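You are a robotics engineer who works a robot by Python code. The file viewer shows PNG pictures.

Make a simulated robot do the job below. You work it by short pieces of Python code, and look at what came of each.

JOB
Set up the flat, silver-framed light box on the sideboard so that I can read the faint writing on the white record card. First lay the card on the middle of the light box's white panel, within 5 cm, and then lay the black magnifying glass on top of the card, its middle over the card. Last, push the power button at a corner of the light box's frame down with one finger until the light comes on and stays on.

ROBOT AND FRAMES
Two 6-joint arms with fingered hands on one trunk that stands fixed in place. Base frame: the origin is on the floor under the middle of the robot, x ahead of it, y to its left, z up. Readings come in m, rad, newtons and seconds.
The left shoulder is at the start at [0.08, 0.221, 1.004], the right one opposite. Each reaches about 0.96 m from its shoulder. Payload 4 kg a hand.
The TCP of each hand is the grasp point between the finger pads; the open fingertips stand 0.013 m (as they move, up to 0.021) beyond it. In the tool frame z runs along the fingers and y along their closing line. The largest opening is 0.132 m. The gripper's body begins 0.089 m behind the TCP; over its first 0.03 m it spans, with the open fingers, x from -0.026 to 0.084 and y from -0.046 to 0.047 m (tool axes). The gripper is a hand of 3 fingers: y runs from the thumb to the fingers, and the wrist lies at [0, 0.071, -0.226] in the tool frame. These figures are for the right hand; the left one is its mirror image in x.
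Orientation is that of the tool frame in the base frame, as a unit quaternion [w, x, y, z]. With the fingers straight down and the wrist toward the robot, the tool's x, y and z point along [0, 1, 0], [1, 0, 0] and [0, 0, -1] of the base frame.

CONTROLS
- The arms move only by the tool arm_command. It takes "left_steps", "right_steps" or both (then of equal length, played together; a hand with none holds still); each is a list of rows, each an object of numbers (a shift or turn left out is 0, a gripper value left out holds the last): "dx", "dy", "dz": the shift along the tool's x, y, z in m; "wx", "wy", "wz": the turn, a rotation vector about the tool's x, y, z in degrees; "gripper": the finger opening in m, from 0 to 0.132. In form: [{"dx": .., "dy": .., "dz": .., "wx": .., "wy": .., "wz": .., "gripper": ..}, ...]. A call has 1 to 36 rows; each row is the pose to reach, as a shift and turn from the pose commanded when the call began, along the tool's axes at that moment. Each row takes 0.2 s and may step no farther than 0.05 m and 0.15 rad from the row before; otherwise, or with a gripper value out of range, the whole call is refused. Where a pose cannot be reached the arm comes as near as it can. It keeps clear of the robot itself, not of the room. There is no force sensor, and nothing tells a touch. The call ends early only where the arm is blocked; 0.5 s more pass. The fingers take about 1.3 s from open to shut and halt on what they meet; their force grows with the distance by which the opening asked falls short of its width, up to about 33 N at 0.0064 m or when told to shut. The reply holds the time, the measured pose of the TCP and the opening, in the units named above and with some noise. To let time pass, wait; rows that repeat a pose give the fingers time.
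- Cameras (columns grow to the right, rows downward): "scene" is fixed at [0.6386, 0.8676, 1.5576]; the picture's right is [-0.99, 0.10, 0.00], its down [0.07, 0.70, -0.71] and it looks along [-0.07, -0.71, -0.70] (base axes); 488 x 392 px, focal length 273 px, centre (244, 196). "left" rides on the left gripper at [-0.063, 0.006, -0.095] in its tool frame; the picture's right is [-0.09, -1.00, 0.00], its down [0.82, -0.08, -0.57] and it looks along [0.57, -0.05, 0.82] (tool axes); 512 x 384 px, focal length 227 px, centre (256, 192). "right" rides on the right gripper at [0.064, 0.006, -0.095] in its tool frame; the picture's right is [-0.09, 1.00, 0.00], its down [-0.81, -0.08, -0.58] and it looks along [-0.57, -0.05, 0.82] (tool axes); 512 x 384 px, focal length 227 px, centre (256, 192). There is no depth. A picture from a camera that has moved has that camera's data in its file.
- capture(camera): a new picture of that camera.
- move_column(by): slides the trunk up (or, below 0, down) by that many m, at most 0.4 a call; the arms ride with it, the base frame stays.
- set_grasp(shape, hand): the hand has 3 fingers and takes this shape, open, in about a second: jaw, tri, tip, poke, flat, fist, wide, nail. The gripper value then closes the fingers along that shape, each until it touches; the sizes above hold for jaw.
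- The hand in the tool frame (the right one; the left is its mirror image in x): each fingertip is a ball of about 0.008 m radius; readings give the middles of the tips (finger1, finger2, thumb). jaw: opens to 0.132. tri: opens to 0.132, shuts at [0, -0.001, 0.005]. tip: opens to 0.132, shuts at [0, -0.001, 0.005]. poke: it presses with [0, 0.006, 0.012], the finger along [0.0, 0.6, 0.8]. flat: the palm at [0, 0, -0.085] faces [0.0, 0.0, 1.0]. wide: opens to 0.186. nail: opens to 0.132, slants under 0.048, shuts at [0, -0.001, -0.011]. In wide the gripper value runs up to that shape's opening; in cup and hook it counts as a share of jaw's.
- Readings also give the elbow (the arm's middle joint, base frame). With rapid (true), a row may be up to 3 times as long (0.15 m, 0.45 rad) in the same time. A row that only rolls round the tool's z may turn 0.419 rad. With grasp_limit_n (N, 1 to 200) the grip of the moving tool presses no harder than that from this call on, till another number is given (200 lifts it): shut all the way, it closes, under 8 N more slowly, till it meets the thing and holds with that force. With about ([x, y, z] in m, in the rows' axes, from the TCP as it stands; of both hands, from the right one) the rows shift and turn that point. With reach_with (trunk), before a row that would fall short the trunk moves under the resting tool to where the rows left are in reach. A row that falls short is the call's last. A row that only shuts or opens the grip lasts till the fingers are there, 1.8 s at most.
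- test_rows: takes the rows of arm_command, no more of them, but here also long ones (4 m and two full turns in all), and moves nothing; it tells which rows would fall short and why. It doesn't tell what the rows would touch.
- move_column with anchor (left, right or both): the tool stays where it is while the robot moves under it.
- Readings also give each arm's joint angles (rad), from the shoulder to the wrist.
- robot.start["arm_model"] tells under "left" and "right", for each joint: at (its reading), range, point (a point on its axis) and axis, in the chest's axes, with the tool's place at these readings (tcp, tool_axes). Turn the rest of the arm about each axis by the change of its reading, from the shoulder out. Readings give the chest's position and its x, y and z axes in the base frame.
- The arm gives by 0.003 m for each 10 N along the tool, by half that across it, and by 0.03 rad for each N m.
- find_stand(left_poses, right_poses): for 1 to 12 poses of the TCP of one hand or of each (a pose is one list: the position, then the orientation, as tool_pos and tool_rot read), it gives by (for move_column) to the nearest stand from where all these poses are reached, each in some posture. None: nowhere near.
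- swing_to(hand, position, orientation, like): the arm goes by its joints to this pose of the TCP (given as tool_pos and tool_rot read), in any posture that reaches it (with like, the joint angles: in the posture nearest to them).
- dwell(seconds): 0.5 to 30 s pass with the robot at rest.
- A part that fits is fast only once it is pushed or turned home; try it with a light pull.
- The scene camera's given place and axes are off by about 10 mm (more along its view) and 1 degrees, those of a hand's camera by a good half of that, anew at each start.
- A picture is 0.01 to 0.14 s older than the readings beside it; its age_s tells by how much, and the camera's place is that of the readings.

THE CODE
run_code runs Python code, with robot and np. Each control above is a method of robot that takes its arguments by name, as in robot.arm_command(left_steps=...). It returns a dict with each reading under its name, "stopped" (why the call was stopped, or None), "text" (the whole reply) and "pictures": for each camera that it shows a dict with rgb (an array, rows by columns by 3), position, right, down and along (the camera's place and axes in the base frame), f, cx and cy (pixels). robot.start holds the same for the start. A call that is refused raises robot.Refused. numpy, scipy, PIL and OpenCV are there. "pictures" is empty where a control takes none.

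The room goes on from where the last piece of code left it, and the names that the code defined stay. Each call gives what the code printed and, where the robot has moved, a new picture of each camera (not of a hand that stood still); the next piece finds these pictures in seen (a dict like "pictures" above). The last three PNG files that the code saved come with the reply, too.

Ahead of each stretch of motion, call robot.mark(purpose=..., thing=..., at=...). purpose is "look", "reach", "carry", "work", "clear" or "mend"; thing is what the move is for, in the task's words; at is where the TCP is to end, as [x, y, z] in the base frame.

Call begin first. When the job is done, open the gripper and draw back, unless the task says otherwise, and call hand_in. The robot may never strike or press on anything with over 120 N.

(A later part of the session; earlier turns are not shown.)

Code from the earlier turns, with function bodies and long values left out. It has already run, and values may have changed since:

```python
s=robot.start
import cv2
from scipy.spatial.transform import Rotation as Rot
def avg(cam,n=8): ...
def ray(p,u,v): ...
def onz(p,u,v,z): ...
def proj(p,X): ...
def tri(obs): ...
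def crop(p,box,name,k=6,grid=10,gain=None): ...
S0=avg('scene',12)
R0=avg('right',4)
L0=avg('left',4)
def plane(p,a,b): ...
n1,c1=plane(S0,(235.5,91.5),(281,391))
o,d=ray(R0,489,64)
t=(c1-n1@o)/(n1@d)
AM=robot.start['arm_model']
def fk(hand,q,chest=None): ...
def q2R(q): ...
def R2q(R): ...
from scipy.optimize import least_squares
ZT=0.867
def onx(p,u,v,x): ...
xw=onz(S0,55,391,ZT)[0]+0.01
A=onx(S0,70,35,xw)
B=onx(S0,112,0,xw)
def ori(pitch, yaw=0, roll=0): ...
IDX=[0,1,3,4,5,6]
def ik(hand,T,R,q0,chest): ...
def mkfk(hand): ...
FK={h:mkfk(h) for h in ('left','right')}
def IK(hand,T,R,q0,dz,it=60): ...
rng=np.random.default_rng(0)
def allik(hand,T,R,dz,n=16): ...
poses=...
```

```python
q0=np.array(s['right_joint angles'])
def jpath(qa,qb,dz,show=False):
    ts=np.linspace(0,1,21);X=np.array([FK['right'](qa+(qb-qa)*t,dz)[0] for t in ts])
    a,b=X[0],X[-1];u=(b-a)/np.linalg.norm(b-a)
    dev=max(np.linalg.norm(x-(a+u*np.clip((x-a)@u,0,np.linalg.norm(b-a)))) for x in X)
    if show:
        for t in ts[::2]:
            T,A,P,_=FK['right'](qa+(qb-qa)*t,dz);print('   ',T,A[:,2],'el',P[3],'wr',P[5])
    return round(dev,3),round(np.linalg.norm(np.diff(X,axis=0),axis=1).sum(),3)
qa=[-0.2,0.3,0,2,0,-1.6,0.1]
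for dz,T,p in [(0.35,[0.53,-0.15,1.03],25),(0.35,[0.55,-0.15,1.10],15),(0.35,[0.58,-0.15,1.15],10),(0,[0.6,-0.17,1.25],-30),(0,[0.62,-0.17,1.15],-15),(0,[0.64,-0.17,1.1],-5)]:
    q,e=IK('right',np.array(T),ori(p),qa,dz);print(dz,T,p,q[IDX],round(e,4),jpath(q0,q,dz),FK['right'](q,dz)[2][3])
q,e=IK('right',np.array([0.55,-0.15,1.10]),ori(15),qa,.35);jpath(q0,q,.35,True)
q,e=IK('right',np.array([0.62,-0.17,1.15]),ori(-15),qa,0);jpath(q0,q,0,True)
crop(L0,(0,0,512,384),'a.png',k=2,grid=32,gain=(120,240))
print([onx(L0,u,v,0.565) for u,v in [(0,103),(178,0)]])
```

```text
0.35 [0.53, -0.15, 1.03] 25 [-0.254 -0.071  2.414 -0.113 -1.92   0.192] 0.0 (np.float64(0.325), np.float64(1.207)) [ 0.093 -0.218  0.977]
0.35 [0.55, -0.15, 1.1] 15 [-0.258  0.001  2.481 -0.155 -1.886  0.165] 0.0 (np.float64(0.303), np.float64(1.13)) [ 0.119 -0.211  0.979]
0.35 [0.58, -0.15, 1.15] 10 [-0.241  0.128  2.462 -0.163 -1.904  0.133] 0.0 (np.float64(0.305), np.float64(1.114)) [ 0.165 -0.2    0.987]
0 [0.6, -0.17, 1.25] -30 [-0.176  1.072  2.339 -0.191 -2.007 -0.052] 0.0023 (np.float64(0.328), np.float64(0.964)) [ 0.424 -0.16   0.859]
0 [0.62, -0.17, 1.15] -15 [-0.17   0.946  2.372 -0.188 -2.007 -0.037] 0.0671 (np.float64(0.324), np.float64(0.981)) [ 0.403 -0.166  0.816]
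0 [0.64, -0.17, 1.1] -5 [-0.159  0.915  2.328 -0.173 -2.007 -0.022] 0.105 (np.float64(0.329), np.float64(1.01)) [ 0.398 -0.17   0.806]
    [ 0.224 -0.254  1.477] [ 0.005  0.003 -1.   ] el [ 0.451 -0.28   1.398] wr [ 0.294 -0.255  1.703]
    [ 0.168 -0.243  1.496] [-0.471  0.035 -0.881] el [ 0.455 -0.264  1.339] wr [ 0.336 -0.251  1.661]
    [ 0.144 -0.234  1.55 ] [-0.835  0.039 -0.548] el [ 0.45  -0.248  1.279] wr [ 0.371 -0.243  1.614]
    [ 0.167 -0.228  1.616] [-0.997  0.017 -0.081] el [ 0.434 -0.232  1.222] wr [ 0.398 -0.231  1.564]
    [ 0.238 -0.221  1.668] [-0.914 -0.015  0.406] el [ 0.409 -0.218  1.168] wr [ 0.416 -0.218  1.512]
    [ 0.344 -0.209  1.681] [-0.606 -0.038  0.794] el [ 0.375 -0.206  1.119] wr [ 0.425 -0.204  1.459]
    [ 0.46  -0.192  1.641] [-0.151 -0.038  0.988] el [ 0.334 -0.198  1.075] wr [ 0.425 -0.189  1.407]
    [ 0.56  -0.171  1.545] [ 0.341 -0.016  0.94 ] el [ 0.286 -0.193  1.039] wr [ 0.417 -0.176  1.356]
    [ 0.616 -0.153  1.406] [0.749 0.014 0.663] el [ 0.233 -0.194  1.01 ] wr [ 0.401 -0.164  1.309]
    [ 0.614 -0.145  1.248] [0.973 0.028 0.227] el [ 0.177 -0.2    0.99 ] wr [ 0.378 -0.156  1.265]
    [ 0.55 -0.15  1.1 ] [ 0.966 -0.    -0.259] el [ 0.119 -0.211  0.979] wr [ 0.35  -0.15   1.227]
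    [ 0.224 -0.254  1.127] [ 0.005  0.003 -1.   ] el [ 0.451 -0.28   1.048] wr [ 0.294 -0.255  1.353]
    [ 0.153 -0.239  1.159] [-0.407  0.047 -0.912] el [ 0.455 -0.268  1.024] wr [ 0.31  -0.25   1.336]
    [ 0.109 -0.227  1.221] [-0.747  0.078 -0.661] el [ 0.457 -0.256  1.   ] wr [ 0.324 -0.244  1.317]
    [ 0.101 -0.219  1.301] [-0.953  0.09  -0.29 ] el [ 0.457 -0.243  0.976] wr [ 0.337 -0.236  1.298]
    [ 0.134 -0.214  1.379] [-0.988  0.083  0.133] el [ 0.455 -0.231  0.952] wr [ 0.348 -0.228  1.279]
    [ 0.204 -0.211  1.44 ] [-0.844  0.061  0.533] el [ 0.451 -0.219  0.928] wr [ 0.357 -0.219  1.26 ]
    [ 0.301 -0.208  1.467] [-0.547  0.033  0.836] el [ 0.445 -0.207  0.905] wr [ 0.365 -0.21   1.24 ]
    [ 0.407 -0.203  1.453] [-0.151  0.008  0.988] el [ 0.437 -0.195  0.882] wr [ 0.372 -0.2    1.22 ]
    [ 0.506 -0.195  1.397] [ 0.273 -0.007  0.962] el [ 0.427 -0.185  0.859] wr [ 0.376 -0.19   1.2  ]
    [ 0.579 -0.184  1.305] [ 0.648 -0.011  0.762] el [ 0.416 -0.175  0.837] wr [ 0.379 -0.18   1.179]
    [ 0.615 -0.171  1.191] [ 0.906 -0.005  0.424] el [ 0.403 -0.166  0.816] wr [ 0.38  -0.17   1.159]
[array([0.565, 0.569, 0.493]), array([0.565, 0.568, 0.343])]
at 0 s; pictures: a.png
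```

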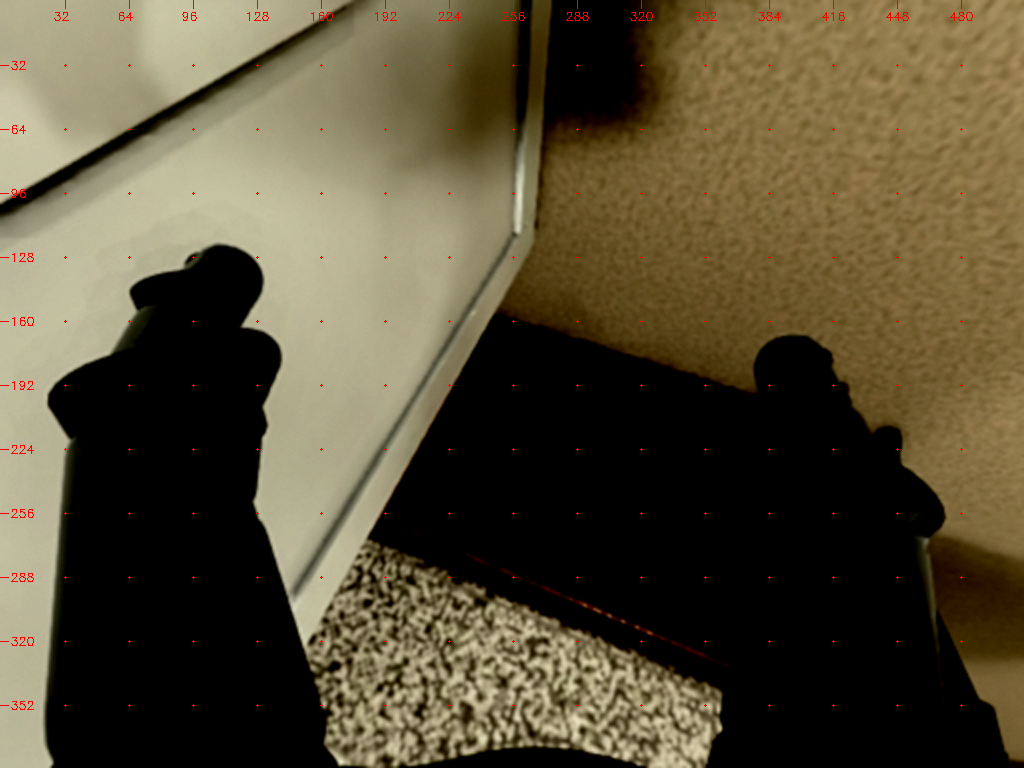

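```python
from scipy.spatial.transform import Slerp
CMD={h:(np.array(s[h+'_tool_pos']),q2R(s[h+'_tool_rot'])) for h in ('left','right')}
LAST=s
def mkrows(hand,poses,grips=None):
    T0,R0_=CMD[hand];rows=[]
    for i,(T,R) in enumerate(poses):
        d=R0_.T@(np.array(T)-T0);w=Rot.from_matrix(R0_.T@R).as_rotvec(degrees=True)
        r=dict(zip(['dx','dy','dz','wx','wy','wz'],[float(x) for x in np.r_[d,w]]))
        if grips is not None and grips[i] is not None: r['gripper']=float(grips[i])
        rows.append(r)
    return rows
def show(r,hand='right'):
    global LAST;LAST=r
    T=np.array(r[hand+'_tool_pos']);R=q2R(r[hand+'_tool_rot'])
    print('t',r['clock'],'stopped',r['stopped'],'pos',np.round(T,4).tolist(),'err mm',np.round((T-CMD[hand][0])*1000,1),'rot err',Rot.from_matrix(R@CMD[hand][1].T).as_rotvec(degrees=True).round(2),'w',r[hand+'_width'])
    print('  q',r[hand+'_joint angles'],'elbow',r[hand+'_elbow'],'chest z',r['chest position'][2]);print('  tips',r[hand+'_fingertips'])
def go(hand,poses,grips=None,**kw):
    r=robot.arm_command(**{hand+'_steps':mkrows(hand,poses,grips)},**kw)
    CMD[hand]=(np.array(poses[-1][0],float),poses[-1][1]);show(r,hand)
    if r['stopped']: print(r['text'])
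    return r
def test(hand,poses,grips=None):
    r=robot.test_rows(**{hand+'_steps':mkrows(hand,poses,grips)});print(r['text']);return r
def line(a,b,n,ease=True):
    sl=Slerp([0,1],Rot.from_matrix([a[1],b[1]]));out=[]
    for i in range(1,n+1):
        t=i/n
        if ease: t=0.5*t+0.5*(3*t*t-2*t**3)
        out.append((np.array(a[0])*(1-t)+np.array(b[0])*t,sl(min(t,1)).as_matrix()))
    return out
T,R=CMD['left'];tg=(T+[-0.06,0,0],R)
test('left',line(CMD['left'],tg,2))
robot.mark(purpose='clear',thing='sideboard (idle left hand clear of its knobs before the trunk rises)',at=tg[0].tolist())
r=go('left',line(CMD['left'],tg,2))
if not r['stopped'] and r['left_tool_pos'][0]<0.40:
    robot.mark(purpose='reach',thing='white record card',at=[0.226,-0.254,1.467])
    r=robot.move_column(by=0.34);print(r['text'])
```

```text
every row is in reach
left fingertips at the last pose, as now bent (base frame): [[0.458, 0.583, 0.49], [0.456, 0.606, 0.499], [0.316, 0.603, 0.446]]
t 1.4 stopped None pos [0.3856, 0.5993, 0.4748] err mm [-1.4  1.4  1.4] rot err [-0.08  0.08  0.  ] w 0.132
  q [0.785, 0.112, 0.0, 1.749, -0.501, -1.859, -0.806] elbow [0.1348, 0.277, 0.6372] chest z 1.0038
  tips [[-0.0123, 0.0743, 0.0052], [0.0129, 0.0744, 0.0049], [-0.0002, -0.0749, 0.0037]]
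clock: 6.1
left_tool_pos: [0.3843, 0.5985, 0.815]
left_tool_rot: [-0.004, 0.685, 0.685, 0.246]
left_width: 0.132
left_shape: jaw
left_fingertips: [[-0.0123, 0.0743, 0.0052], [0.0129, 0.0744, 0.0049], [-0.0002, -0.0749, 0.0037]]
left_joint angles: [0.787, 0.108, 0.0, 1.752, -0.501, -1.861, -0.808]
left_elbow: [0.138, 0.274, 0.977]
right_tool_pos: [0.2267, -0.253, 1.4661]
right_tool_rot: [-0.001, 0.707, 0.707, 0.001]
right_width: 0.1319
right_shape: jaw
right_fingertips: [[0.0118, 0.0741, 0.0048], [-0.012, 0.0739, 0.0043], [0.0002, -0.0752, 0.004]]
right_joint angles: [0.157, 1.581, 0.0, 2.149, 0.103, 1.859, -0.093]
right_elbow: [0.4498, -0.2784, 1.3884]
trunk travel left (down, up): [-0.597, 0.243]
chest position: [0.003, -0.0002, 1.3439]
chest axes: [[1.0, 0.0, -0.0022], [0.0, 1.0, -0.0004], [0.0022, 0.0004, 1.0]]
at 6 s; pictures: scene, right, left
```

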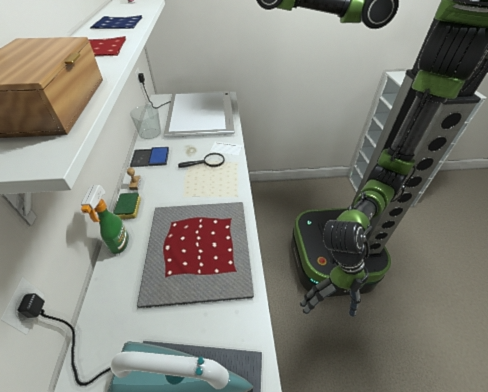

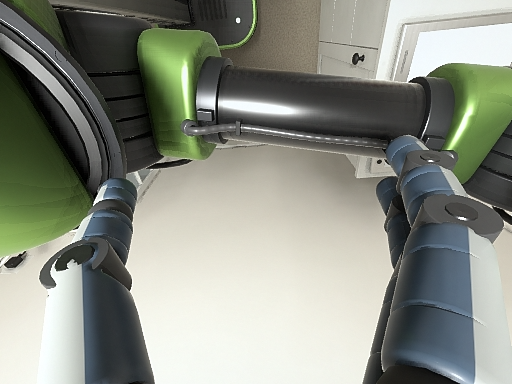

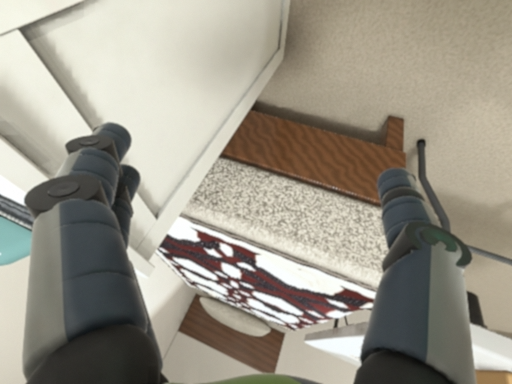

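```python
LAST=r
R1=avg('right',4)
crop(R1,(340,0,512,192),'a.png',k=6)
DZ=0.34
CMD['left']=(CMD['left'][0]+[0,0,DZ],CMD['left'][1])
T=np.array([0.53,-0.135,1.04]);R=ori(24)
q,e=IK('right',T,R,qa,DZ);print(q,e)
robot.mark(purpose='reach',thing='white record card',at=T.tolist())
try:
    r=robot.swing_to(hand='right',position=T.tolist(),orientation=R2q(R),like=q.tolist())
    CMD['right']=(T,R);show(r);print(r['text'])
except robot.Refused as ex: print('refused',ex)
```

```text
[-0.307 -0.031  0.     2.436 -0.144 -1.968  0.222] 2.5256899244332185e-06
refused it found no way there; nothing moved
at 6 s; pictures: scene, a.png
```

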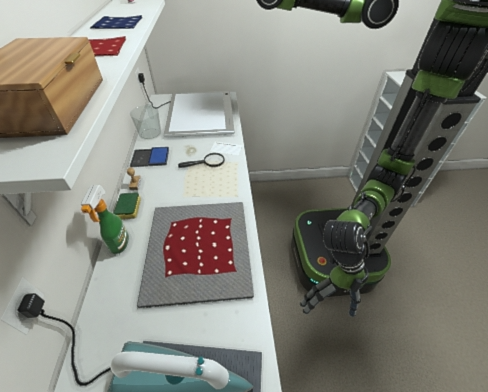

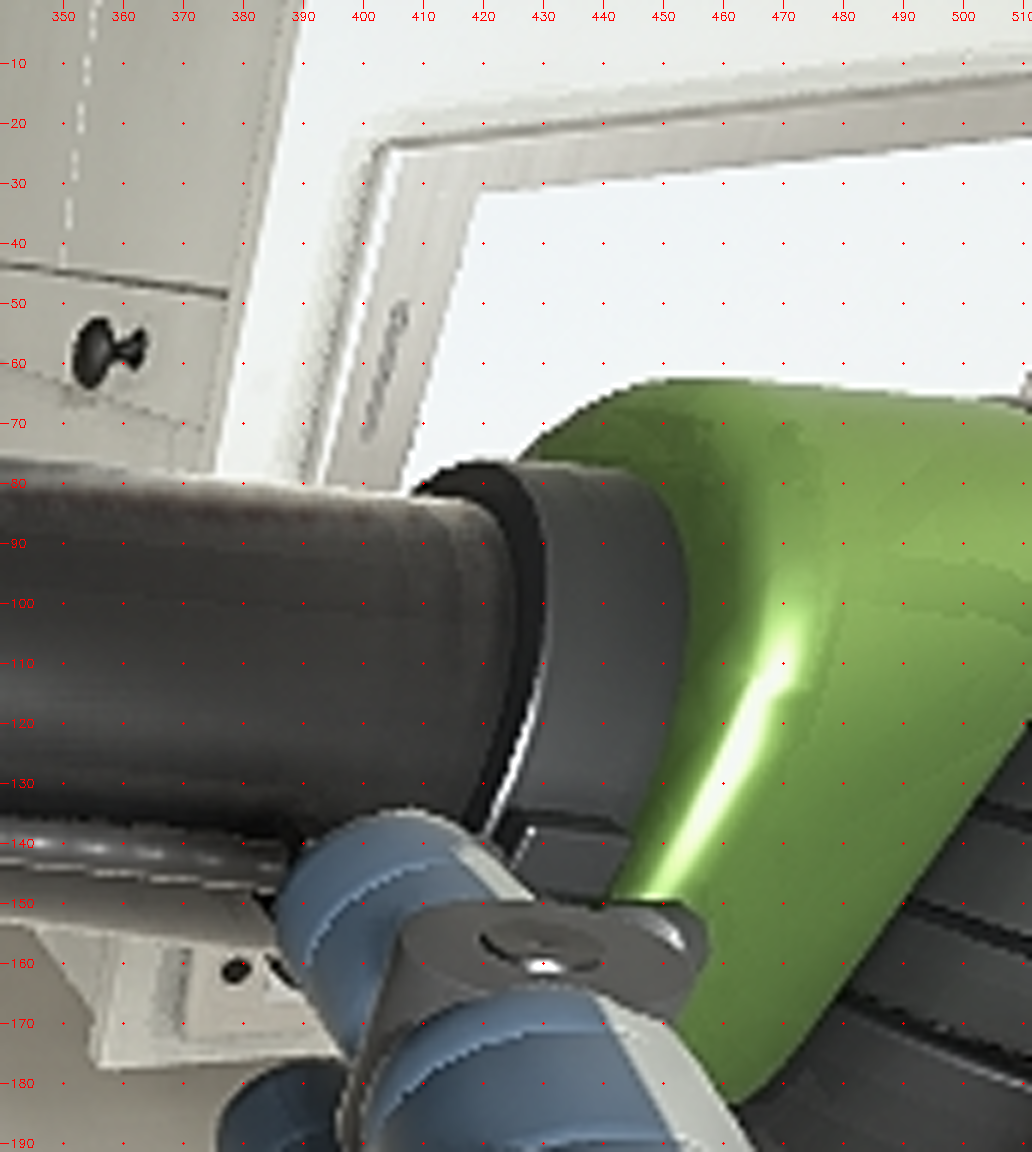

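```python
print(tri([(S0,225.3,128),(R1,419.3,31.3)]),tri([(S0,226,93.3),(R1,378.7,161.2)]),tri([(S0,235.5,91.5),(R1,356,177)]))
from scipy.special import comb
qs=np.array(LAST['right_joint angles']);qe=q.copy()
def bez(C,ts):
    n=len(C)-1;B=np.array([comb(n,i)*ts**i*(1-ts)**(n-i) for i in range(n+1)]).T;return B@C
ts=np.linspace(0,1,25)
rg=np.array(AM['right']['range'])
def mkC(v):
    M=np.zeros((3,7));M[:,IDX]=v.reshape(3,6);return np.vstack([qs,M,qe])
def segd(p,a,b):
    u=b-a;t=np.clip((p-a)@u/(u@u),0,1);return np.linalg.norm(p-a-t*u)
def res(v):
    Q=bez(mkC(v),ts);out=[];X=[]
    for qq in Q:
        t,a,p,_=FK['right'](qq,DZ);X.append(t)
        out+= [3*max(0,0.16-segd(t,p[1],p[3])),3*max(0,0.24-np.linalg.norm(t-p[0])),3*max(0,t[0]-0.66),3*max(0,1.04-t[2]),3*max(0,0.2-t[0]),3*max(0,t[1]+0.0),3*max(0,-0.6-t[1])]
    X=np.array(X)
    return np.r_[out,np.diff(X,axis=0).ravel(),0.12*np.diff(Q,axis=0).ravel(),np.maximum(0,Q-rg[:,1]+0.03)[:,IDX].ravel(),np.maximum(0,rg[:,0]+0.03-Q)[:,IDX].ravel()]
sols=[]
for b in (0,1.5,-1.5):
    v=np.array([(qs+(qe-qs)*t)[IDX] for t in (.25,.5,.75)]);v[:,3]+=b
    o=least_squares(res,v.ravel(),max_nfev=25)
    Q=bez(mkC(o.x),ts);X=np.array([FK['right'](x,DZ)[0] for x in Q]);sols.append(o.x)
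    print(b,o.cost,'len',np.linalg.norm(np.diff(X,axis=0),axis=1).sum())
    for x in Q[::3]:
        t,a,p,_=FK['right'](x,DZ);print('   ',x[IDX],t,a[:,2],'el',p[3],'wr',p[5])
```

```text
(array([ 0.612, -0.224,  0.909]), [array([0.1, 0.1]), array([0.3, 0.1])]) (array([ 0.588, -0.559,  0.918]), [array([0.4, 0.3]), array([0.9, 0.4])]) (array([ 0.533, -0.624,  0.898]), [array([0.2, 0.1]), array([0.4, 0.2])])
0 0.07363982225613121 len 0.634572642642251
    [ 0.157  1.581  2.149  0.103  1.859 -0.093] [ 0.224 -0.254  1.466] [ 0.002  0.003 -1.   ] el [ 0.451 -0.28   1.387] wr [ 0.294 -0.255  1.692]
    [0.027 0.962 1.621 0.123 1.82  0.043] [ 0.389 -0.256  1.41 ] [-0.92  -0.074 -0.385] el [ 0.411 -0.23   1.162] wr [ 0.624 -0.236  1.432]
    [-0.02   0.446  1.657  0.09   1.321  0.07 ] [ 0.445 -0.241  1.347] [-0.824 -0.142  0.548] el [ 0.278 -0.217  1.022] wr [ 0.592 -0.211  1.164]
    [-0.037  0.051  1.947  0.031  0.647  0.061] [ 0.49  -0.218  1.314] [-0.198 -0.077  0.977] el [ 0.139 -0.219  0.972] wr [ 0.466 -0.207  1.08 ]
    [-0.061 -0.21   2.265 -0.032 -0.01   0.064] [ 0.513 -0.198  1.276] [0.386 0.003 0.922] el [ 0.041 -0.223  0.969] wr [ 0.361 -0.204  1.096]
    [-0.109 -0.338  2.478 -0.086 -0.554  0.098] [ 0.517 -0.185  1.226] [0.753 0.031 0.657] el [-0.006 -0.23   0.977] wr [ 0.301 -0.197  1.13 ]
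    [-0.182 -0.338  2.536 -0.122 -0.983  0.16 ] [ 0.525 -0.17   1.159] [0.939 0.034 0.342] el [-0.005 -0.237  0.977] wr [ 0.289 -0.183  1.148]
    [-0.26  -0.227  2.479 -0.14  -1.392  0.22 ] [ 0.541 -0.148  1.085] [ 1.     0.03  -0.002] el [ 0.036 -0.233  0.97 ] wr [ 0.316 -0.159  1.157]
    [-0.307 -0.031  2.436 -0.144 -1.968  0.222] [ 0.53  -0.135  1.04 ] [ 0.914 -0.    -0.407] el [ 0.107 -0.213  0.968] wr [ 0.353 -0.135  1.196]
1.5 0.07363982231554678 len 0.6345755980448058
    [ 0.157  1.581  2.149  0.103  1.859 -0.093] [ 0.224 -0.254  1.466] [ 0.002  0.003 -1.   ] el [ 0.451 -0.28   1.387] wr [ 0.294 -0.255  1.692]
    [0.027 0.962 1.621 0.123 1.82  0.043] [ 0.389 -0.256  1.41 ] [-0.92  -0.074 -0.385] el [ 0.411 -0.23   1.162] wr [ 0.624 -0.236  1.432]
    [-0.02   0.446  1.657  0.09   1.321  0.07 ] [ 0.445 -0.241  1.347] [-0.824 -0.142  0.548] el [ 0.278 -0.217  1.022] wr [ 0.592 -0.211  1.164]
    [-0.037  0.051  1.947  0.031  0.647  0.061] [ 0.49  -0.218  1.314] [-0.198 -0.078  0.977] el [ 0.139 -0.219  0.972] wr [ 0.466 -0.207  1.08 ]
    [-0.061 -0.21   2.265 -0.032 -0.01   0.064] [ 0.513 -0.198  1.276] [0.386 0.002 0.922] el [ 0.041 -0.223  0.969] wr [ 0.361 -0.204  1.096]
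    [-0.109 -0.338  2.478 -0.086 -0.554  0.098] [ 0.517 -0.185  1.226] [0.753 0.031 0.657] el [-0.006 -0.23   0.977] wr [ 0.301 -0.197  1.13 ]
    [-0.182 -0.338  2.536 -0.122 -0.983  0.16 ] [ 0.525 -0.17   1.159] [0.939 0.034 0.342] el [-0.005 -0.237  0.977] wr [ 0.289 -0.183  1.148]
    [-0.26  -0.227  2.479 -0.14  -1.392  0.22 ] [ 0.541 -0.148  1.085] [ 1.     0.03  -0.002] el [ 0.036 -0.233  0.97 ] wr [ 0.316 -0.159  1.157]
    [-0.307 -0.031  2.436 -0.144 -1.968  0.222] [ 0.53  -0.135  1.04 ] [ 0.914 -0.    -0.407] el [ 0.107 -0.213  0.968] wr [ 0.353 -0.135  1.196]
-1.5 0.07363982241548447 len 0.6345755571897775
    [ 0.157  1.581  2.149  0.103  1.859 -0.093] [ 0.224 -0.254  1.466] [ 0.002  0.003 -1.   ] el [ 0.451 -0.28   1.387] wr [ 0.294 -0.255  1.692]
    [0.027 0.962 1.621 0.123 1.82  0.043] [ 0.389 -0.256  1.41 ] [-0.92  -0.074 -0.385] el [ 0.411 -0.23   1.162] wr [ 0.624 -0.236  1.432]
    [-0.02   0.446  1.657  0.09   1.321  0.07 ] [ 0.445 -0.241  1.347] [-0.824 -0.142  0.548] el [ 0.278 -0.217  1.022] wr [ 0.592 -0.211  1.164]
    [-0.037  0.051  1.947  0.031  0.647  0.062] [ 0.49  -0.218  1.314] [-0.198 -0.078  0.977] el [ 0.139 -0.219  0.972] wr [ 0.466 -0.207  1.08 ]
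    [-0.061 -0.21   2.265 -0.032 -0.01   0.064] [ 0.513 -0.198  1.276] [0.386 0.002 0.922] el [ 0.041 -0.223  0.969] wr [ 0.361 -0.204  1.096]
    [-0.109 -0.338  2.478 -0.086 -0.554  0.098] [ 0.517 -0.185  1.226] [0.753 0.031 0.657] el [-0.006 -0.23   0.977] wr [ 0.301 -0.197  1.13 ]
    [-0.182 -0.338  2.536 -0.122 -0.983  0.16 ] [ 0.525 -0.17   1.159] [0.939 0.034 0.342] el [-0.005 -0.237  0.977] wr [ 0.289 -0.183  1.148]
    [-0.26  -0.227  2.479 -0.14  -1.392  0.22 ] [ 0.541 -0.148  1.085] [ 1.     0.03  -0.002] el [ 0.036 -0.233  0.97 ] wr [ 0.316 -0.159  1.157]
    [-0.307 -0.031  2.436 -0.144 -1.968  0.222] [ 0.53  -0.135  1.04 ] [ 0.914 -0.    -0.407] el [ 0.107 -0.213  0.968] wr [ 0.353 -0.135  1.196]
at 6 s; pictures: none, as the robot has not moved
```

```python
CMD['right']=(np.array(LAST['right_tool_pos']),q2R(LAST['right_tool_rot']))
tt=np.linspace(0,1,400);Q=bez(mkC(sols[0]),tt)
PP=[FK['right'](x,DZ)[:2] for x in Q]
d=[0]+[max(np.linalg.norm(PP[i][0]-PP[i-1][0])/0.05,np.linalg.norm(Rot.from_matrix(PP[i][1]@PP[i-1][1].T).as_rotvec())/0.15) for i in range(1,400)]
cs=np.cumsum(d);print(cs[-1])
N=36
ii=[int(np.argmin(abs(cs-cs[-1]*k/N))) for k in range(1,N+1)]
path=[PP[i] for i in ii]
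print([round(Q[i][5],2) for i in ii])
try: test('right',path)
except robot.Refused as ex: print(ex)
for k in (14,18,22,26,29):
    print(k,Q[ii[k]][IDX],PP[ii[k]][0],jpath(qs,Q[ii[k]],DZ))
```

```text
34.30479126648681
[np.float64(1.89), np.float64(1.91), np.float64(1.92), np.float64(1.92), np.float64(1.91), np.float64(1.9), np.float64(1.87), np.float64(1.83), np.float64(1.78), np.float64(1.73), np.float64(1.67), np.float64(1.6), np.float64(1.52), np.float64(1.43), np.float64(1.33), np.float64(1.23), np.float64(1.12), np.float64(1.0), np.float64(0.86), np.float64(0.72), np.float64(0.59), np.float64(0.44), np.float64(0.29), np.float64(0.12), np.float64(-0.04), np.float64(-0.2), np.float64(-0.38), np.float64(-0.55), np.float64(-0.72), np.float64(-0.88), np.float64(-1.05), np.float64(-1.21), np.float64(-1.38), np.float64(-1.57), np.float64(-1.76), np.float64(-1.97)]
right hand would fall short: row 23 (row 23: joint 5 at its end (1 is at the shoulder); short by 0.01 m and 4.625 rad; another posture of the arm reaches the last pose; with reach_with the robot looks for a place from which the rows are in reach)
right fingertips at the last pose, as now bent (base frame): [[0.563, -0.124, 1.106], [0.563, -0.148, 1.106], [0.501, -0.137, 0.97]]
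14 [-0.019  0.453  1.654  0.09   1.33   0.07 ] [ 0.444 -0.241  1.347] (np.float64(0.035), np.float64(0.263))
18 [-0.032  0.161  1.844  0.051  0.863  0.065] [ 0.477 -0.226  1.324] (np.float64(0.052), np.float64(0.321))
22 [-0.047 -0.104  2.122 -0.003  0.289  0.059] [ 0.506 -0.206  1.296] (np.float64(0.082), np.float64(0.434))
26 [-0.089 -0.308  2.421 -0.069 -0.379  0.082] [ 0.516 -0.189  1.245] (np.float64(0.127), np.float64(0.595))
29 [-0.162 -0.349  2.535 -0.115 -0.885  0.143] [ 0.522 -0.175  1.176] (np.float64(0.178), np.float64(0.759))
at 6 s; pictures: scene
```

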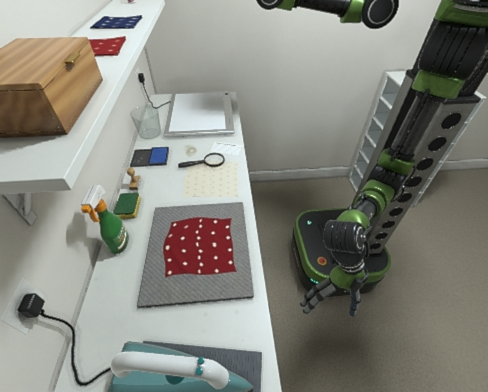

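```python
k=28;qm=Q[ii[k]];T,R=PP[ii[k]]
print(jpath(qs,qm,DZ,True))
robot.mark(purpose='reach',thing='white record card',at=[0.53,-0.135,1.05])
try:
    r=robot.swing_to(hand='right',position=T.tolist(),orientation=R2q(R),like=qm.tolist())
    CMD['right']=(T,R);show(r)
    if not r['stopped'] and r['right_joint angles'][5]<-0.4:
        tg=(np.array([0.525,-0.135,1.05]),ori(21))
        pth=line(CMD['right'],tg,10)
        t=test('right',pth)
        if 'every row is in reach' in t['text']:
            r=go('right',pth)
except robot.Refused as ex: print('refused',ex)
```

```text
[ 0.224 -0.254  1.466] [ 0.002  0.003 -1.   ] el [ 0.451 -0.28   1.387] wr [ 0.294 -0.255  1.692]
    [ 0.191 -0.247  1.462] [-0.398  0.036 -0.917] el [ 0.454 -0.269  1.314] wr [ 0.345 -0.255  1.64 ]
    [ 0.172 -0.24   1.48 ] [-0.732  0.05  -0.679] el [ 0.443 -0.257  1.242] wr [ 0.386 -0.251  1.582]
    [ 0.177 -0.235  1.512] [-0.944  0.044 -0.326] el [ 0.417 -0.244  1.175] wr [ 0.413 -0.244  1.519]
    [ 0.21  -0.23   1.542] [-0.996  0.025  0.082] el [ 0.379 -0.233  1.113] wr [ 0.429 -0.235  1.453]
    [ 0.267 -0.225  1.558] [-0.879  0.001  0.477] el [ 0.329 -0.224  1.06 ] wr [ 0.432 -0.225  1.389]
    [ 0.34  -0.217  1.548] [-0.612 -0.016  0.791] el [ 0.27  -0.218  1.018] wr [ 0.422 -0.215  1.326]
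    [ 0.416 -0.206  1.505] [-0.241 -0.02   0.97 ] el [ 0.204 -0.215  0.988] wr [ 0.402 -0.206  1.269]
    [ 0.48  -0.195  1.428] [ 0.17  -0.008  0.985] el [ 0.133 -0.217  0.971] wr [ 0.372 -0.199  1.217]
    [ 0.518 -0.185  1.323] [0.552 0.014 0.834] el [ 0.061 -0.223  0.968] wr [ 0.335 -0.194  1.174]
    [ 0.518 -0.181  1.202] [0.84  0.033 0.542] el [-0.011 -0.233  0.979] wr [ 0.291 -0.193  1.139]
(np.float64(0.159), np.float64(0.699))
refused it found no way there; nothing moved
at 6 s; pictures: scene
```

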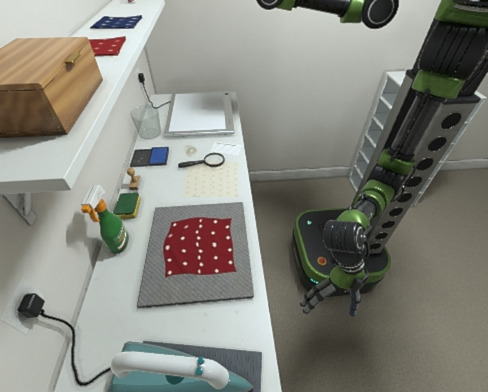

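```python
def mkrows(hand,poses,grips=None):
    T0,R0_=CMD[hand];rows=[];prev=np.zeros(3)
    for i,(T,R) in enumerate(poses):
        d=R0_.T@(np.array(T)-T0);w=Rot.from_matrix(R0_.T@R).as_rotvec(degrees=True)
        n=np.linalg.norm(w)
        if n>1e-6:
            w2=w*(n-360)/n
            if np.linalg.norm(w2-prev)<np.linalg.norm(w-prev): w=w2
        prev=w
        r=dict(zip(['dx','dy','dz','wx','wy','wz'],[float(x) for x in np.r_[d,w]]))
        if grips is not None and grips[i] is not None: r['gripper']=float(grips[i])
        rows.append(r)
    return rows
for n in (18,22,28,36):
    try: test('right',path[:n])
    except robot.Refused as ex: print(ex)
```

```text
every row is in reach
right fingertips at the last pose, as now bent (base frame): [[0.401, -0.226, 1.295], [0.404, -0.249, 1.294], [0.527, -0.227, 1.376]]
every row is in reach
right fingertips at the last pose, as now bent (base frame): [[0.424, -0.207, 1.31], [0.426, -0.231, 1.309], [0.573, -0.205, 1.309]]
every row is in reach
right fingertips at the last pose, as now bent (base frame): [[0.469, -0.179, 1.286], [0.471, -0.203, 1.285], [0.567, -0.182, 1.173]]
every row is in reach
right fingertips at the last pose, as now bent (base frame): [[0.563, -0.124, 1.106], [0.563, -0.148, 1.106], [0.501, -0.137, 0.97]]
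at 6 s; pictures: scene
```

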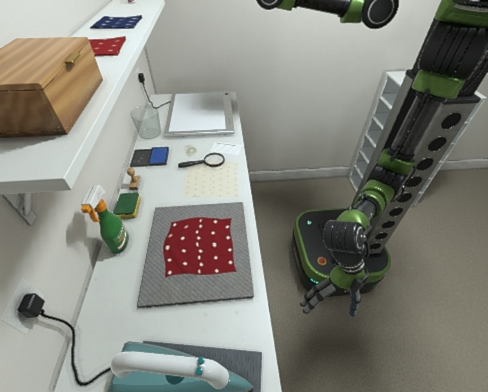

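```python
robot.mark(purpose='reach',thing='white record card',at=path[-1][0].tolist())
try: r=go('right',path)
except robot.Refused as ex: print('refused',ex)
```

```text
refused row 7 steps farther than a row can; nothing moved
at 6 s; pictures: scene
```

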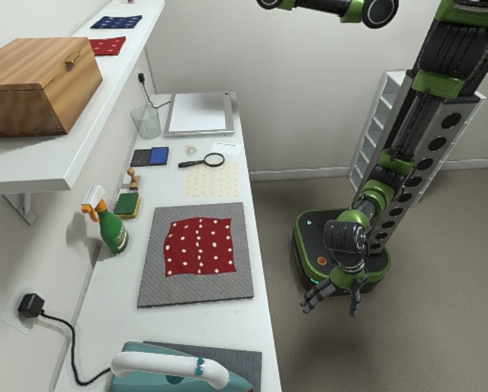

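```python
tk=np.interp(cs[-1]*np.arange(1,37)/36,cs,tt);Qk=bez(mkC(sols[0]),tk)
path=[FK['right'](x,DZ)[:2] for x in Qk]
rows=mkrows('right',path)
W=np.radians([[0,0,0]]+[[x['wx'],x['wy'],x['wz']] for x in rows]);D=np.array([[0,0,0]]+[[x['dx'],x['dy'],x['dz']] for x in rows])
print(np.linalg.norm(np.diff(W,axis=0),axis=1),np.linalg.norm(np.diff(D,axis=0),axis=1).max())
t=test('right',path)
robot.mark(purpose='reach',thing='white record card',at=path[-1][0].tolist())
if 'every row is in reach' in t['text']:
    try: r=go('right',path)
    except robot.Refused as ex: print('refused',ex)
```

```text
[0.141 0.143 0.143 0.143 0.143 0.143 0.143 0.143 0.143 0.143 0.143 0.143 0.143 0.143 0.143 0.143 0.143 0.143 0.143 0.144 0.144 0.144 0.144 0.144 0.144 0.144
 0.143 0.143 0.143 0.144 0.145 0.144 0.144 0.149 0.163 0.181] 0.03302646614714567
every row is in reach
right fingertips at the last pose, as now bent (base frame): [[0.563, -0.124, 1.106], [0.563, -0.148, 1.106], [0.501, -0.137, 0.97]]
t 14.7 stopped None pos [0.5286, -0.1372, 1.0405] err mm [-1.4 -2.2  0.5] rot err [-0.04  0.06  0.07] w 0.1319
  q [-0.295, -0.035, 0.0, 2.443, -0.138, -1.967, 0.211] elbow [0.1026, -0.2153, 0.9688] chest z 1.3443
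  tips [[0.0118, 0.0741, 0.0048], [-0.012, 0.0739, 0.0043], [0.0002, -0.0752, 0.004]]
at 15 s; pictures: scene, right
```

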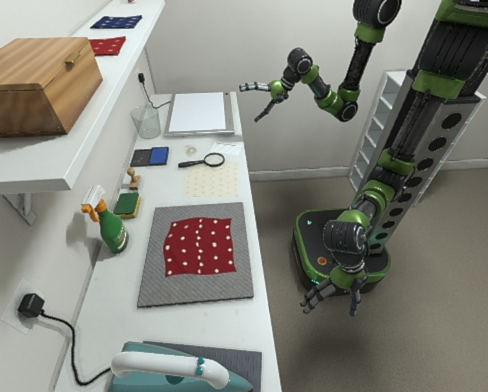

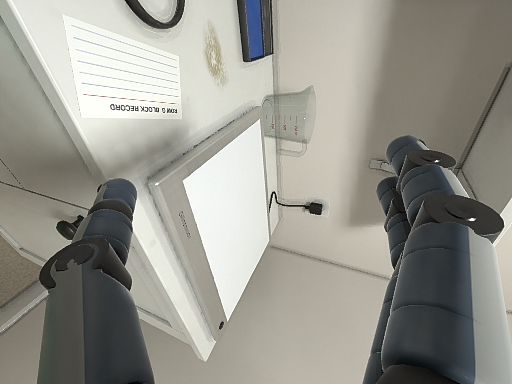

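```python
R2=avg('right',6);S1=avg('scene',8)
crop(R2,(0,0,210,140),'a.png',k=6)
crop(R2,(130,90,300,240),'b.png',k=7)
crop(R2,(170,230,290,370),'c.png',k=7)
```

```text
at 15 s; pictures: a.png, b.png, c.png
```

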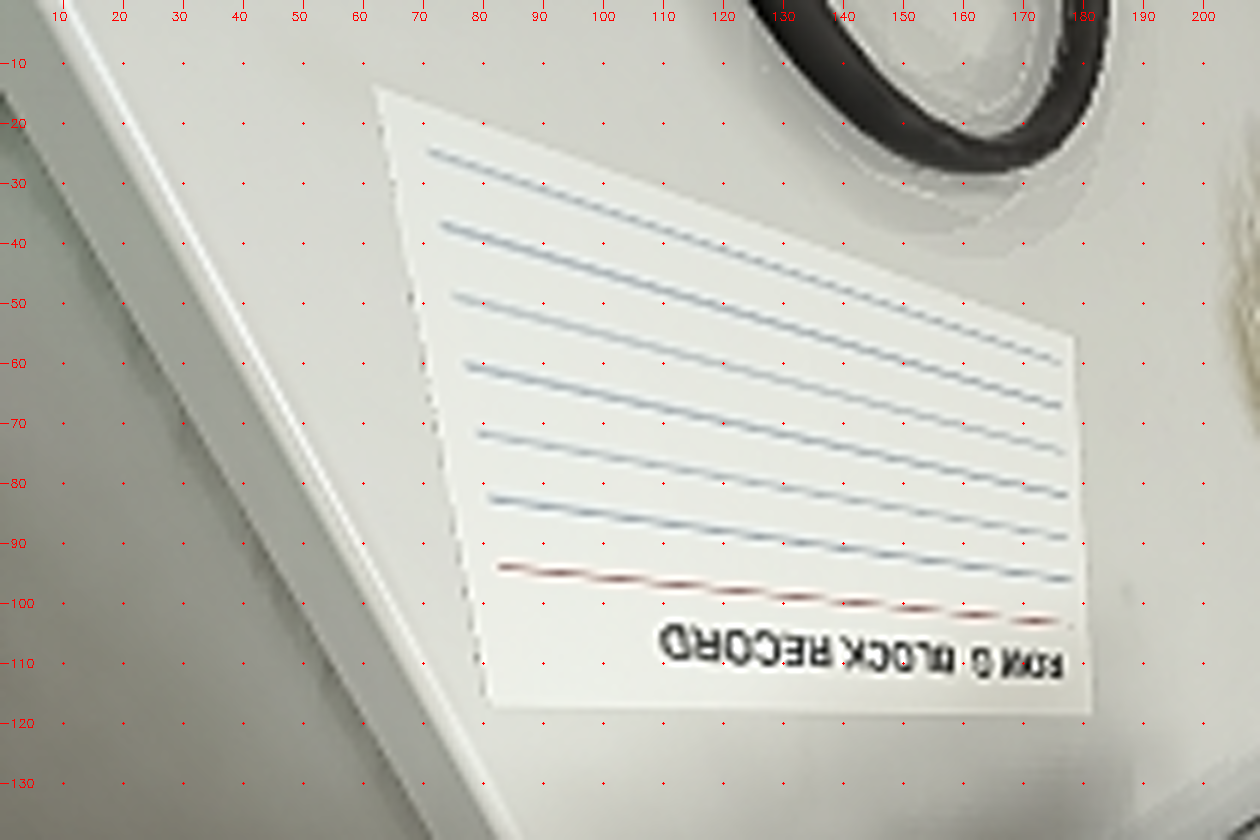

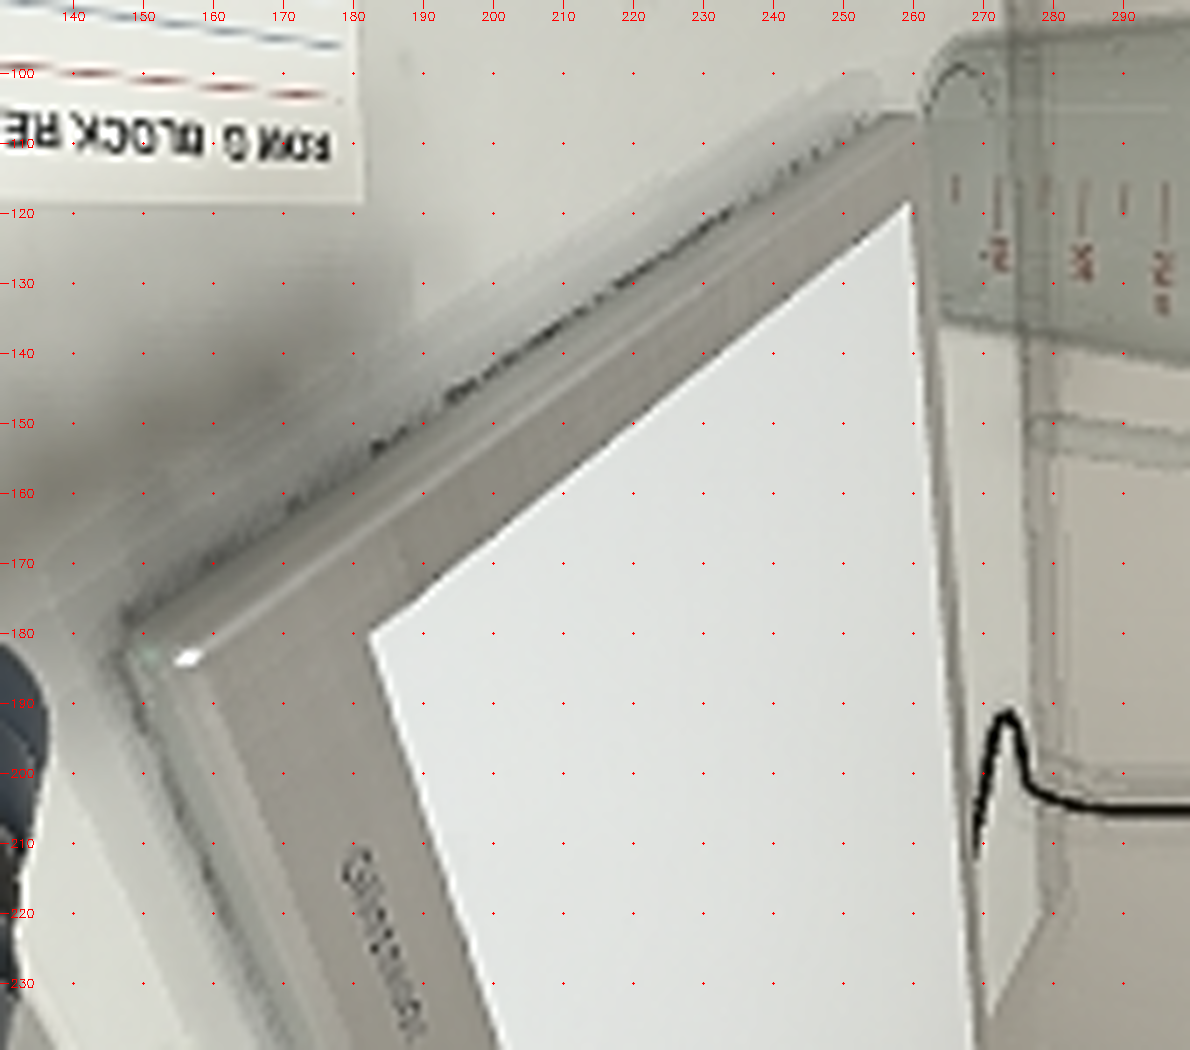

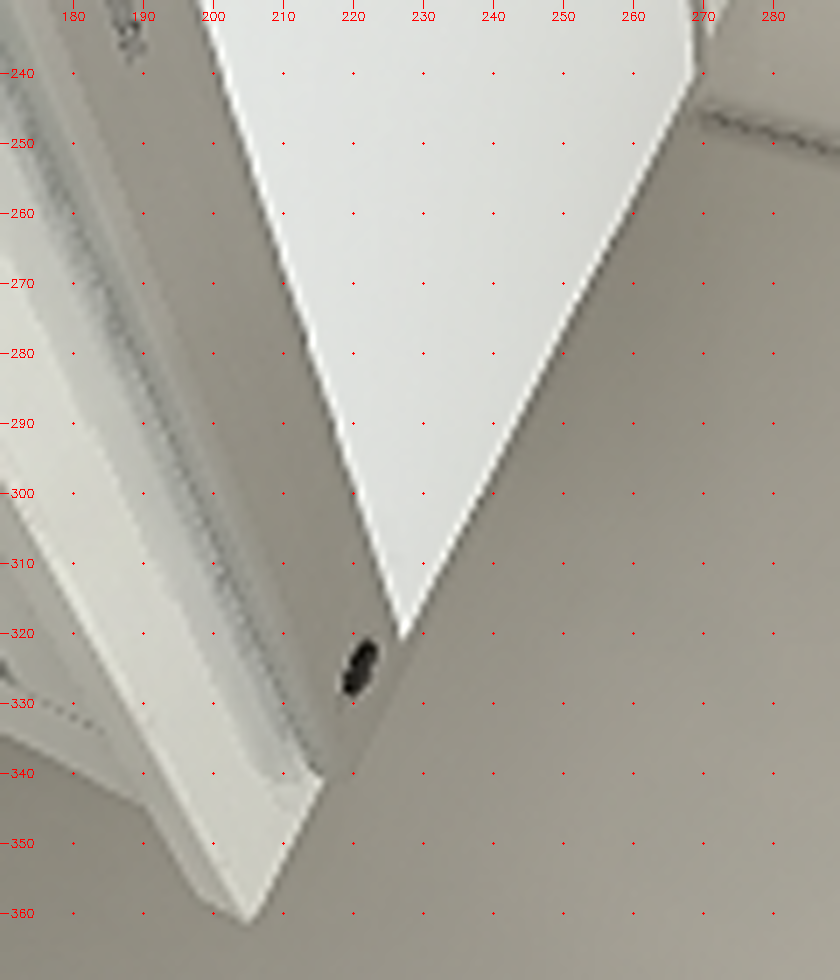

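```python
def corr(p,e):
    M=np.c_[p['right'],p['down'],p['along']]
    U,_,Vt=np.linalg.svd(M);M=U@Vt
    M2=M@cv2.Rodrigues(np.array(e[3:6],float))[0]
    o=dict(p);o['position']=np.array(p['position'])+M@e[:3];o['right'],o['down'],o['along']=M2.T
    return o
def rect(cx,cy,yaw,L,W,z):
    u=np.array([np.cos(yaw),np.sin(yaw),0]);v=np.array([-np.sin(yaw),np.cos(yaw),0]);c=np.array([cx,cy,z])
    return [c-u*L/2+v*W/2,c-u*L/2-v*W/2,c+u*L/2-v*W/2,c+u*L/2+v*W/2]
def pts(v):
    P={}
    for i,x in enumerate(rect(*v[12:18])): P['c%d'%(i+1)]=x
    for i,x in enumerate(rect(*v[18:24])): P['p%d'%(i+1)]=x
    P['btn']=v[24:27];P['tc']=np.array([v[27],v[28],v[17]-0.001])
    return P
OBS=[('s',S0,{'c1':(238,154.7),'c2':(242,144.5),'c3':(214.5,141),'c4':(209.5,150.7),'p1':(225.3,128),'p2':(222.5,91.5),'p3':(175,93.5),'p4':(168.5,131),'btn':(226,93.3),'tc':(235.5,91.5)}),
('r',R1,{'p1':(419.3,31.3),'btn':(378.7,161.2),'tc':(356,177)}),
('r',R2,{'c1':(61.7,13.7),'c2':(81,117.3),'c3':(181.3,118.6),'c4':(178.6,55.7),'p1':(182.2,180.3),'p2':(227.2,321.5),'p3':(268.7,240),'p4':(259.3,118),'btn':(220.8,325),'tc':(205.3,361.5)})]
EXTRA=[]
def bres(v):
    P=pts(v);out=[v[0:3]/np.array([.01,.01,.015]),v[3:6]/0.017,v[6:9]/np.array([.005,.005,.007]),v[9:12]/0.01]
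    for j,(c,p,ob) in enumerate(OBS):
        e=v[0:6] if c=='s' else v[6:12]+v[29+6*j:35+6*j]
        pc=corr(p,e);out.append(v[29+6*j:35+6*j]/np.array([.0008]*3+[.001]*3))
        for k,uv in ob.items(): out.append((proj(pc,P[k])-np.array(uv)-0.5)/0.5)
    for f in EXTRA: out.append(np.atleast_1d(f(v)))
    return np.concatenate(out)
def solve(v0):
    v0=np.r_[v0[:29],np.zeros(6*len(OBS))]
    o=least_squares(bres,v0,x_scale=0.01);v=o.x;sd=np.sqrt(np.diag(np.linalg.inv(o.jac.T@o.jac)))
    print('cost',o.cost);print('scene',v[:6],'hand',np.round(v[6:12],4).tolist(),sd[6:12])
    print('card',np.round(v[12:18],4).tolist(),np.round(sd[12:18],4).tolist());print('panel',np.round(v[18:24],4).tolist(),sd[18:24]);print('btn',v[24:27],sd[24:27],'tc',v[27:29])
    return v
V=solve(np.r_[np.zeros(12),0.62,-0.11,-0.33,0.127,0.076,0.88,0.74,-0.42,0,0.26,0.38,0.9,0.588,-0.57,0.91,0.535,-0.63])
R2c=corr(R2,V[6:12]);print('edge',[onz(R2c,u,v,V[17]) for u,v in [(12,0),(50,68),(88,139)]])
print({k:x for k,x in pts(V).items() if k[0]=='c'})
Rt=q2R(LAST['right_tool_rot']);Tt=np.array(LAST['right_tool_pos'])
print([ (proj(R2,Tt+Rt@np.array(x)),proj(R2c,Tt+Rt@np.array(x))) for x in LAST['right_fingertips']])
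crop(R2,(85,165,165,245),'a.png',k=10,gain=(0,160));crop(R2,(365,120,465,220),'b.png',k=10,gain=(0,160))
```

```text
cost 3.10663088285366
scene [-0.006  0.001  0.001 -0.014 -0.008 -0.007] hand [-0.0005, 0.0002, -0.0008, 0.0009, 0.005, -0.0032] [0.004 0.004 0.004 0.003 0.004 0.003]
card [0.6328, -0.1054, -0.3201, 0.1257, 0.0749, 0.8631] [0.0037, 0.0054, 0.0046, 0.0017, 0.0011, 0.0057]
panel [0.7567, -0.4104, -0.0008, 0.257, 0.374, 0.885] [0.004 0.007 0.004 0.003 0.004 0.005]
btn [ 0.609 -0.577  0.883] [0.003 0.008 0.006] tc [ 0.555 -0.647]
edge [array([ 0.557, -0.043,  0.863]), array([ 0.558, -0.083,  0.863]), array([ 0.558, -0.139,  0.863])]
{'c1': array([ 0.585, -0.05 ,  0.863]), 'c2': array([ 0.561, -0.121,  0.863]), 'c3': array([ 0.681, -0.161,  0.863]), 'c4': array([ 0.704, -0.09 ,  0.863])}
[(array([407.242, 146.636]), array([405.646, 147.359])), (array([394.477, 188.682]), array([392.946, 188.954])), (array([113.586, 191.906]), array([113.868, 191.233]))]
at 15 s; pictures: a.png, b.png
```

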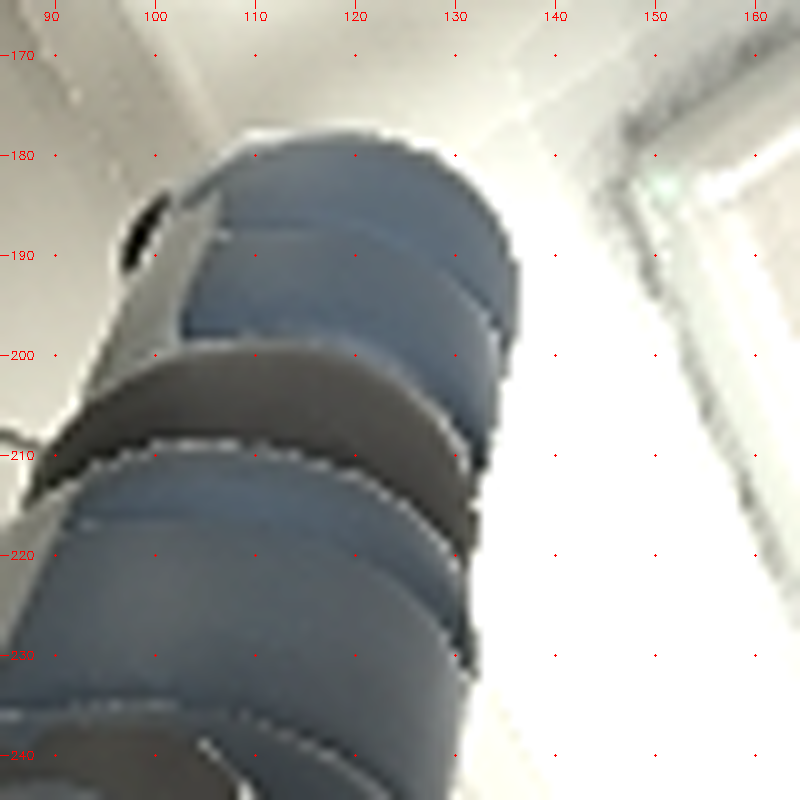

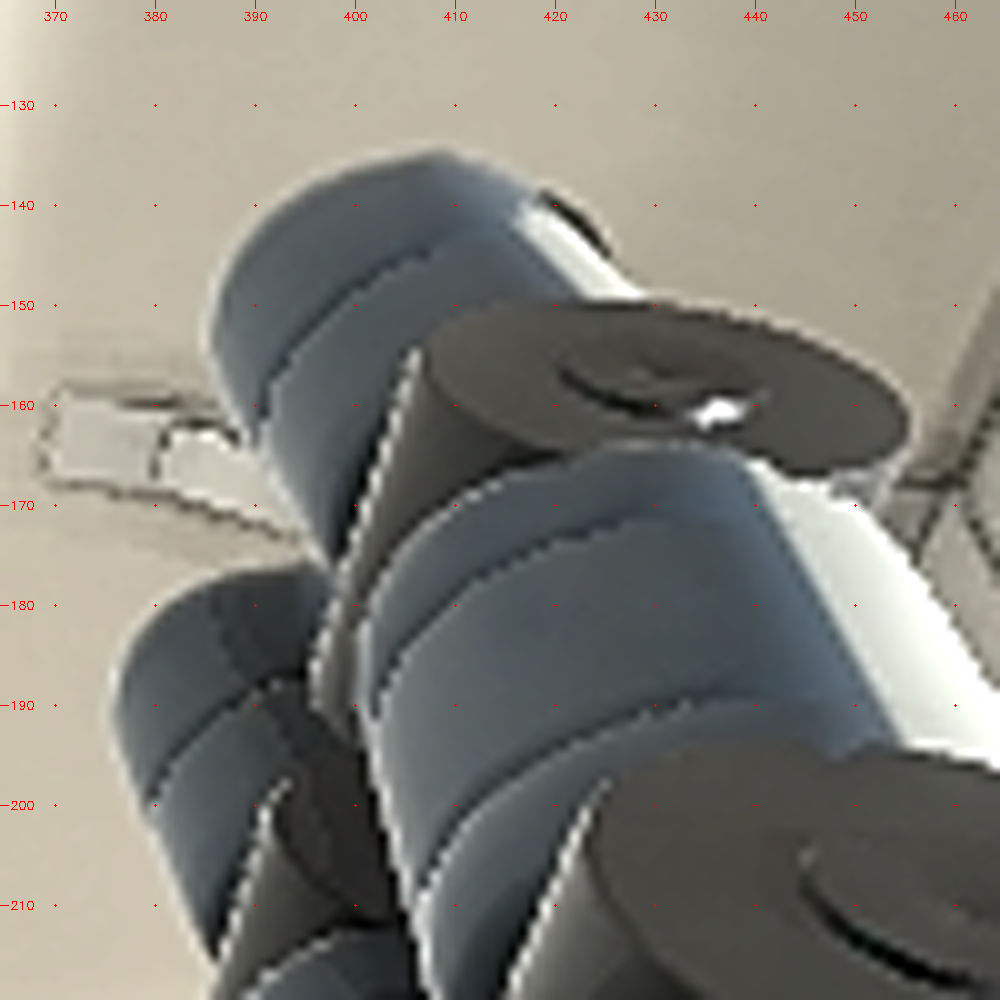

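```python
FT=np.array([0,0.074,0.0046])
YC=np.degrees(V[14])
Rd=ori(46,YC)
tip=np.array([V[12]-0.002,V[13],V[17]+0.008+0.025])
tg=(tip-Rd@FT,Rd)
pth=line(CMD['right'],tg,9)
for T,R in pth:
    q,e=IK('right',T,R,LAST['right_joint angles'],DZ);print(T,'thumb',T+R@[0,-0.075,0.004],'fing',T+R@FT,q[IDX],round(e,4))
t=test('right',pth)
```

```text
[ 0.533 -0.132  1.026] thumb [ 0.505 -0.131  0.957] fing [ 0.57  -0.133  1.091] [-0.321 -0.027  2.396 -0.147 -1.963  0.26 ] 0.0
[ 0.538 -0.127  1.007] thumb [ 0.507 -0.124  0.938] fing [ 0.577 -0.129  1.07 ] [-0.338 -0.018  2.338 -0.148 -1.956  0.314] 0.0
[ 0.544 -0.121  0.983] thumb [ 0.51  -0.117  0.916] fing [ 0.585 -0.126  1.045] [-0.355 -0.003  2.266 -0.144 -1.948  0.377] 0.0001
[ 0.55  -0.115  0.957] thumb [ 0.513 -0.108  0.893] fing [ 0.594 -0.122  1.017] [-0.37   0.017  2.181 -0.134 -1.937  0.445] 0.0
[ 0.557 -0.108  0.931] thumb [ 0.516 -0.1    0.868] fing [ 0.604 -0.118  0.987] [-0.381  0.043  2.09  -0.119 -1.925  0.512] 0.0
[ 0.563 -0.102  0.905] thumb [ 0.52  -0.091  0.845] fing [ 0.612 -0.114  0.959] [-0.389  0.072  1.995 -0.1   -1.91   0.575] 0.0
[ 0.569 -0.096  0.881] thumb [ 0.523 -0.083  0.823] fing [ 0.62  -0.11   0.933] [-0.395  0.102  1.904 -0.08  -1.894  0.63 ] 0.0
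[ 0.574 -0.091  0.862] thumb [ 0.526 -0.076  0.806] fing [ 0.626 -0.107  0.912] [-0.398  0.129  1.824 -0.062 -1.877  0.674] 0.0
[ 0.577 -0.088  0.848] thumb [ 0.529 -0.072  0.793] fing [ 0.631 -0.105  0.896] [-0.399  0.15   1.765 -0.048 -1.864  0.704] 0.0001
every row is in reach
right fingertips at the last pose, as now bent (base frame): [[0.633, -0.096, 0.896], [0.626, -0.119, 0.896], [0.527, -0.073, 0.794]]
at 15 s; pictures: scene
```

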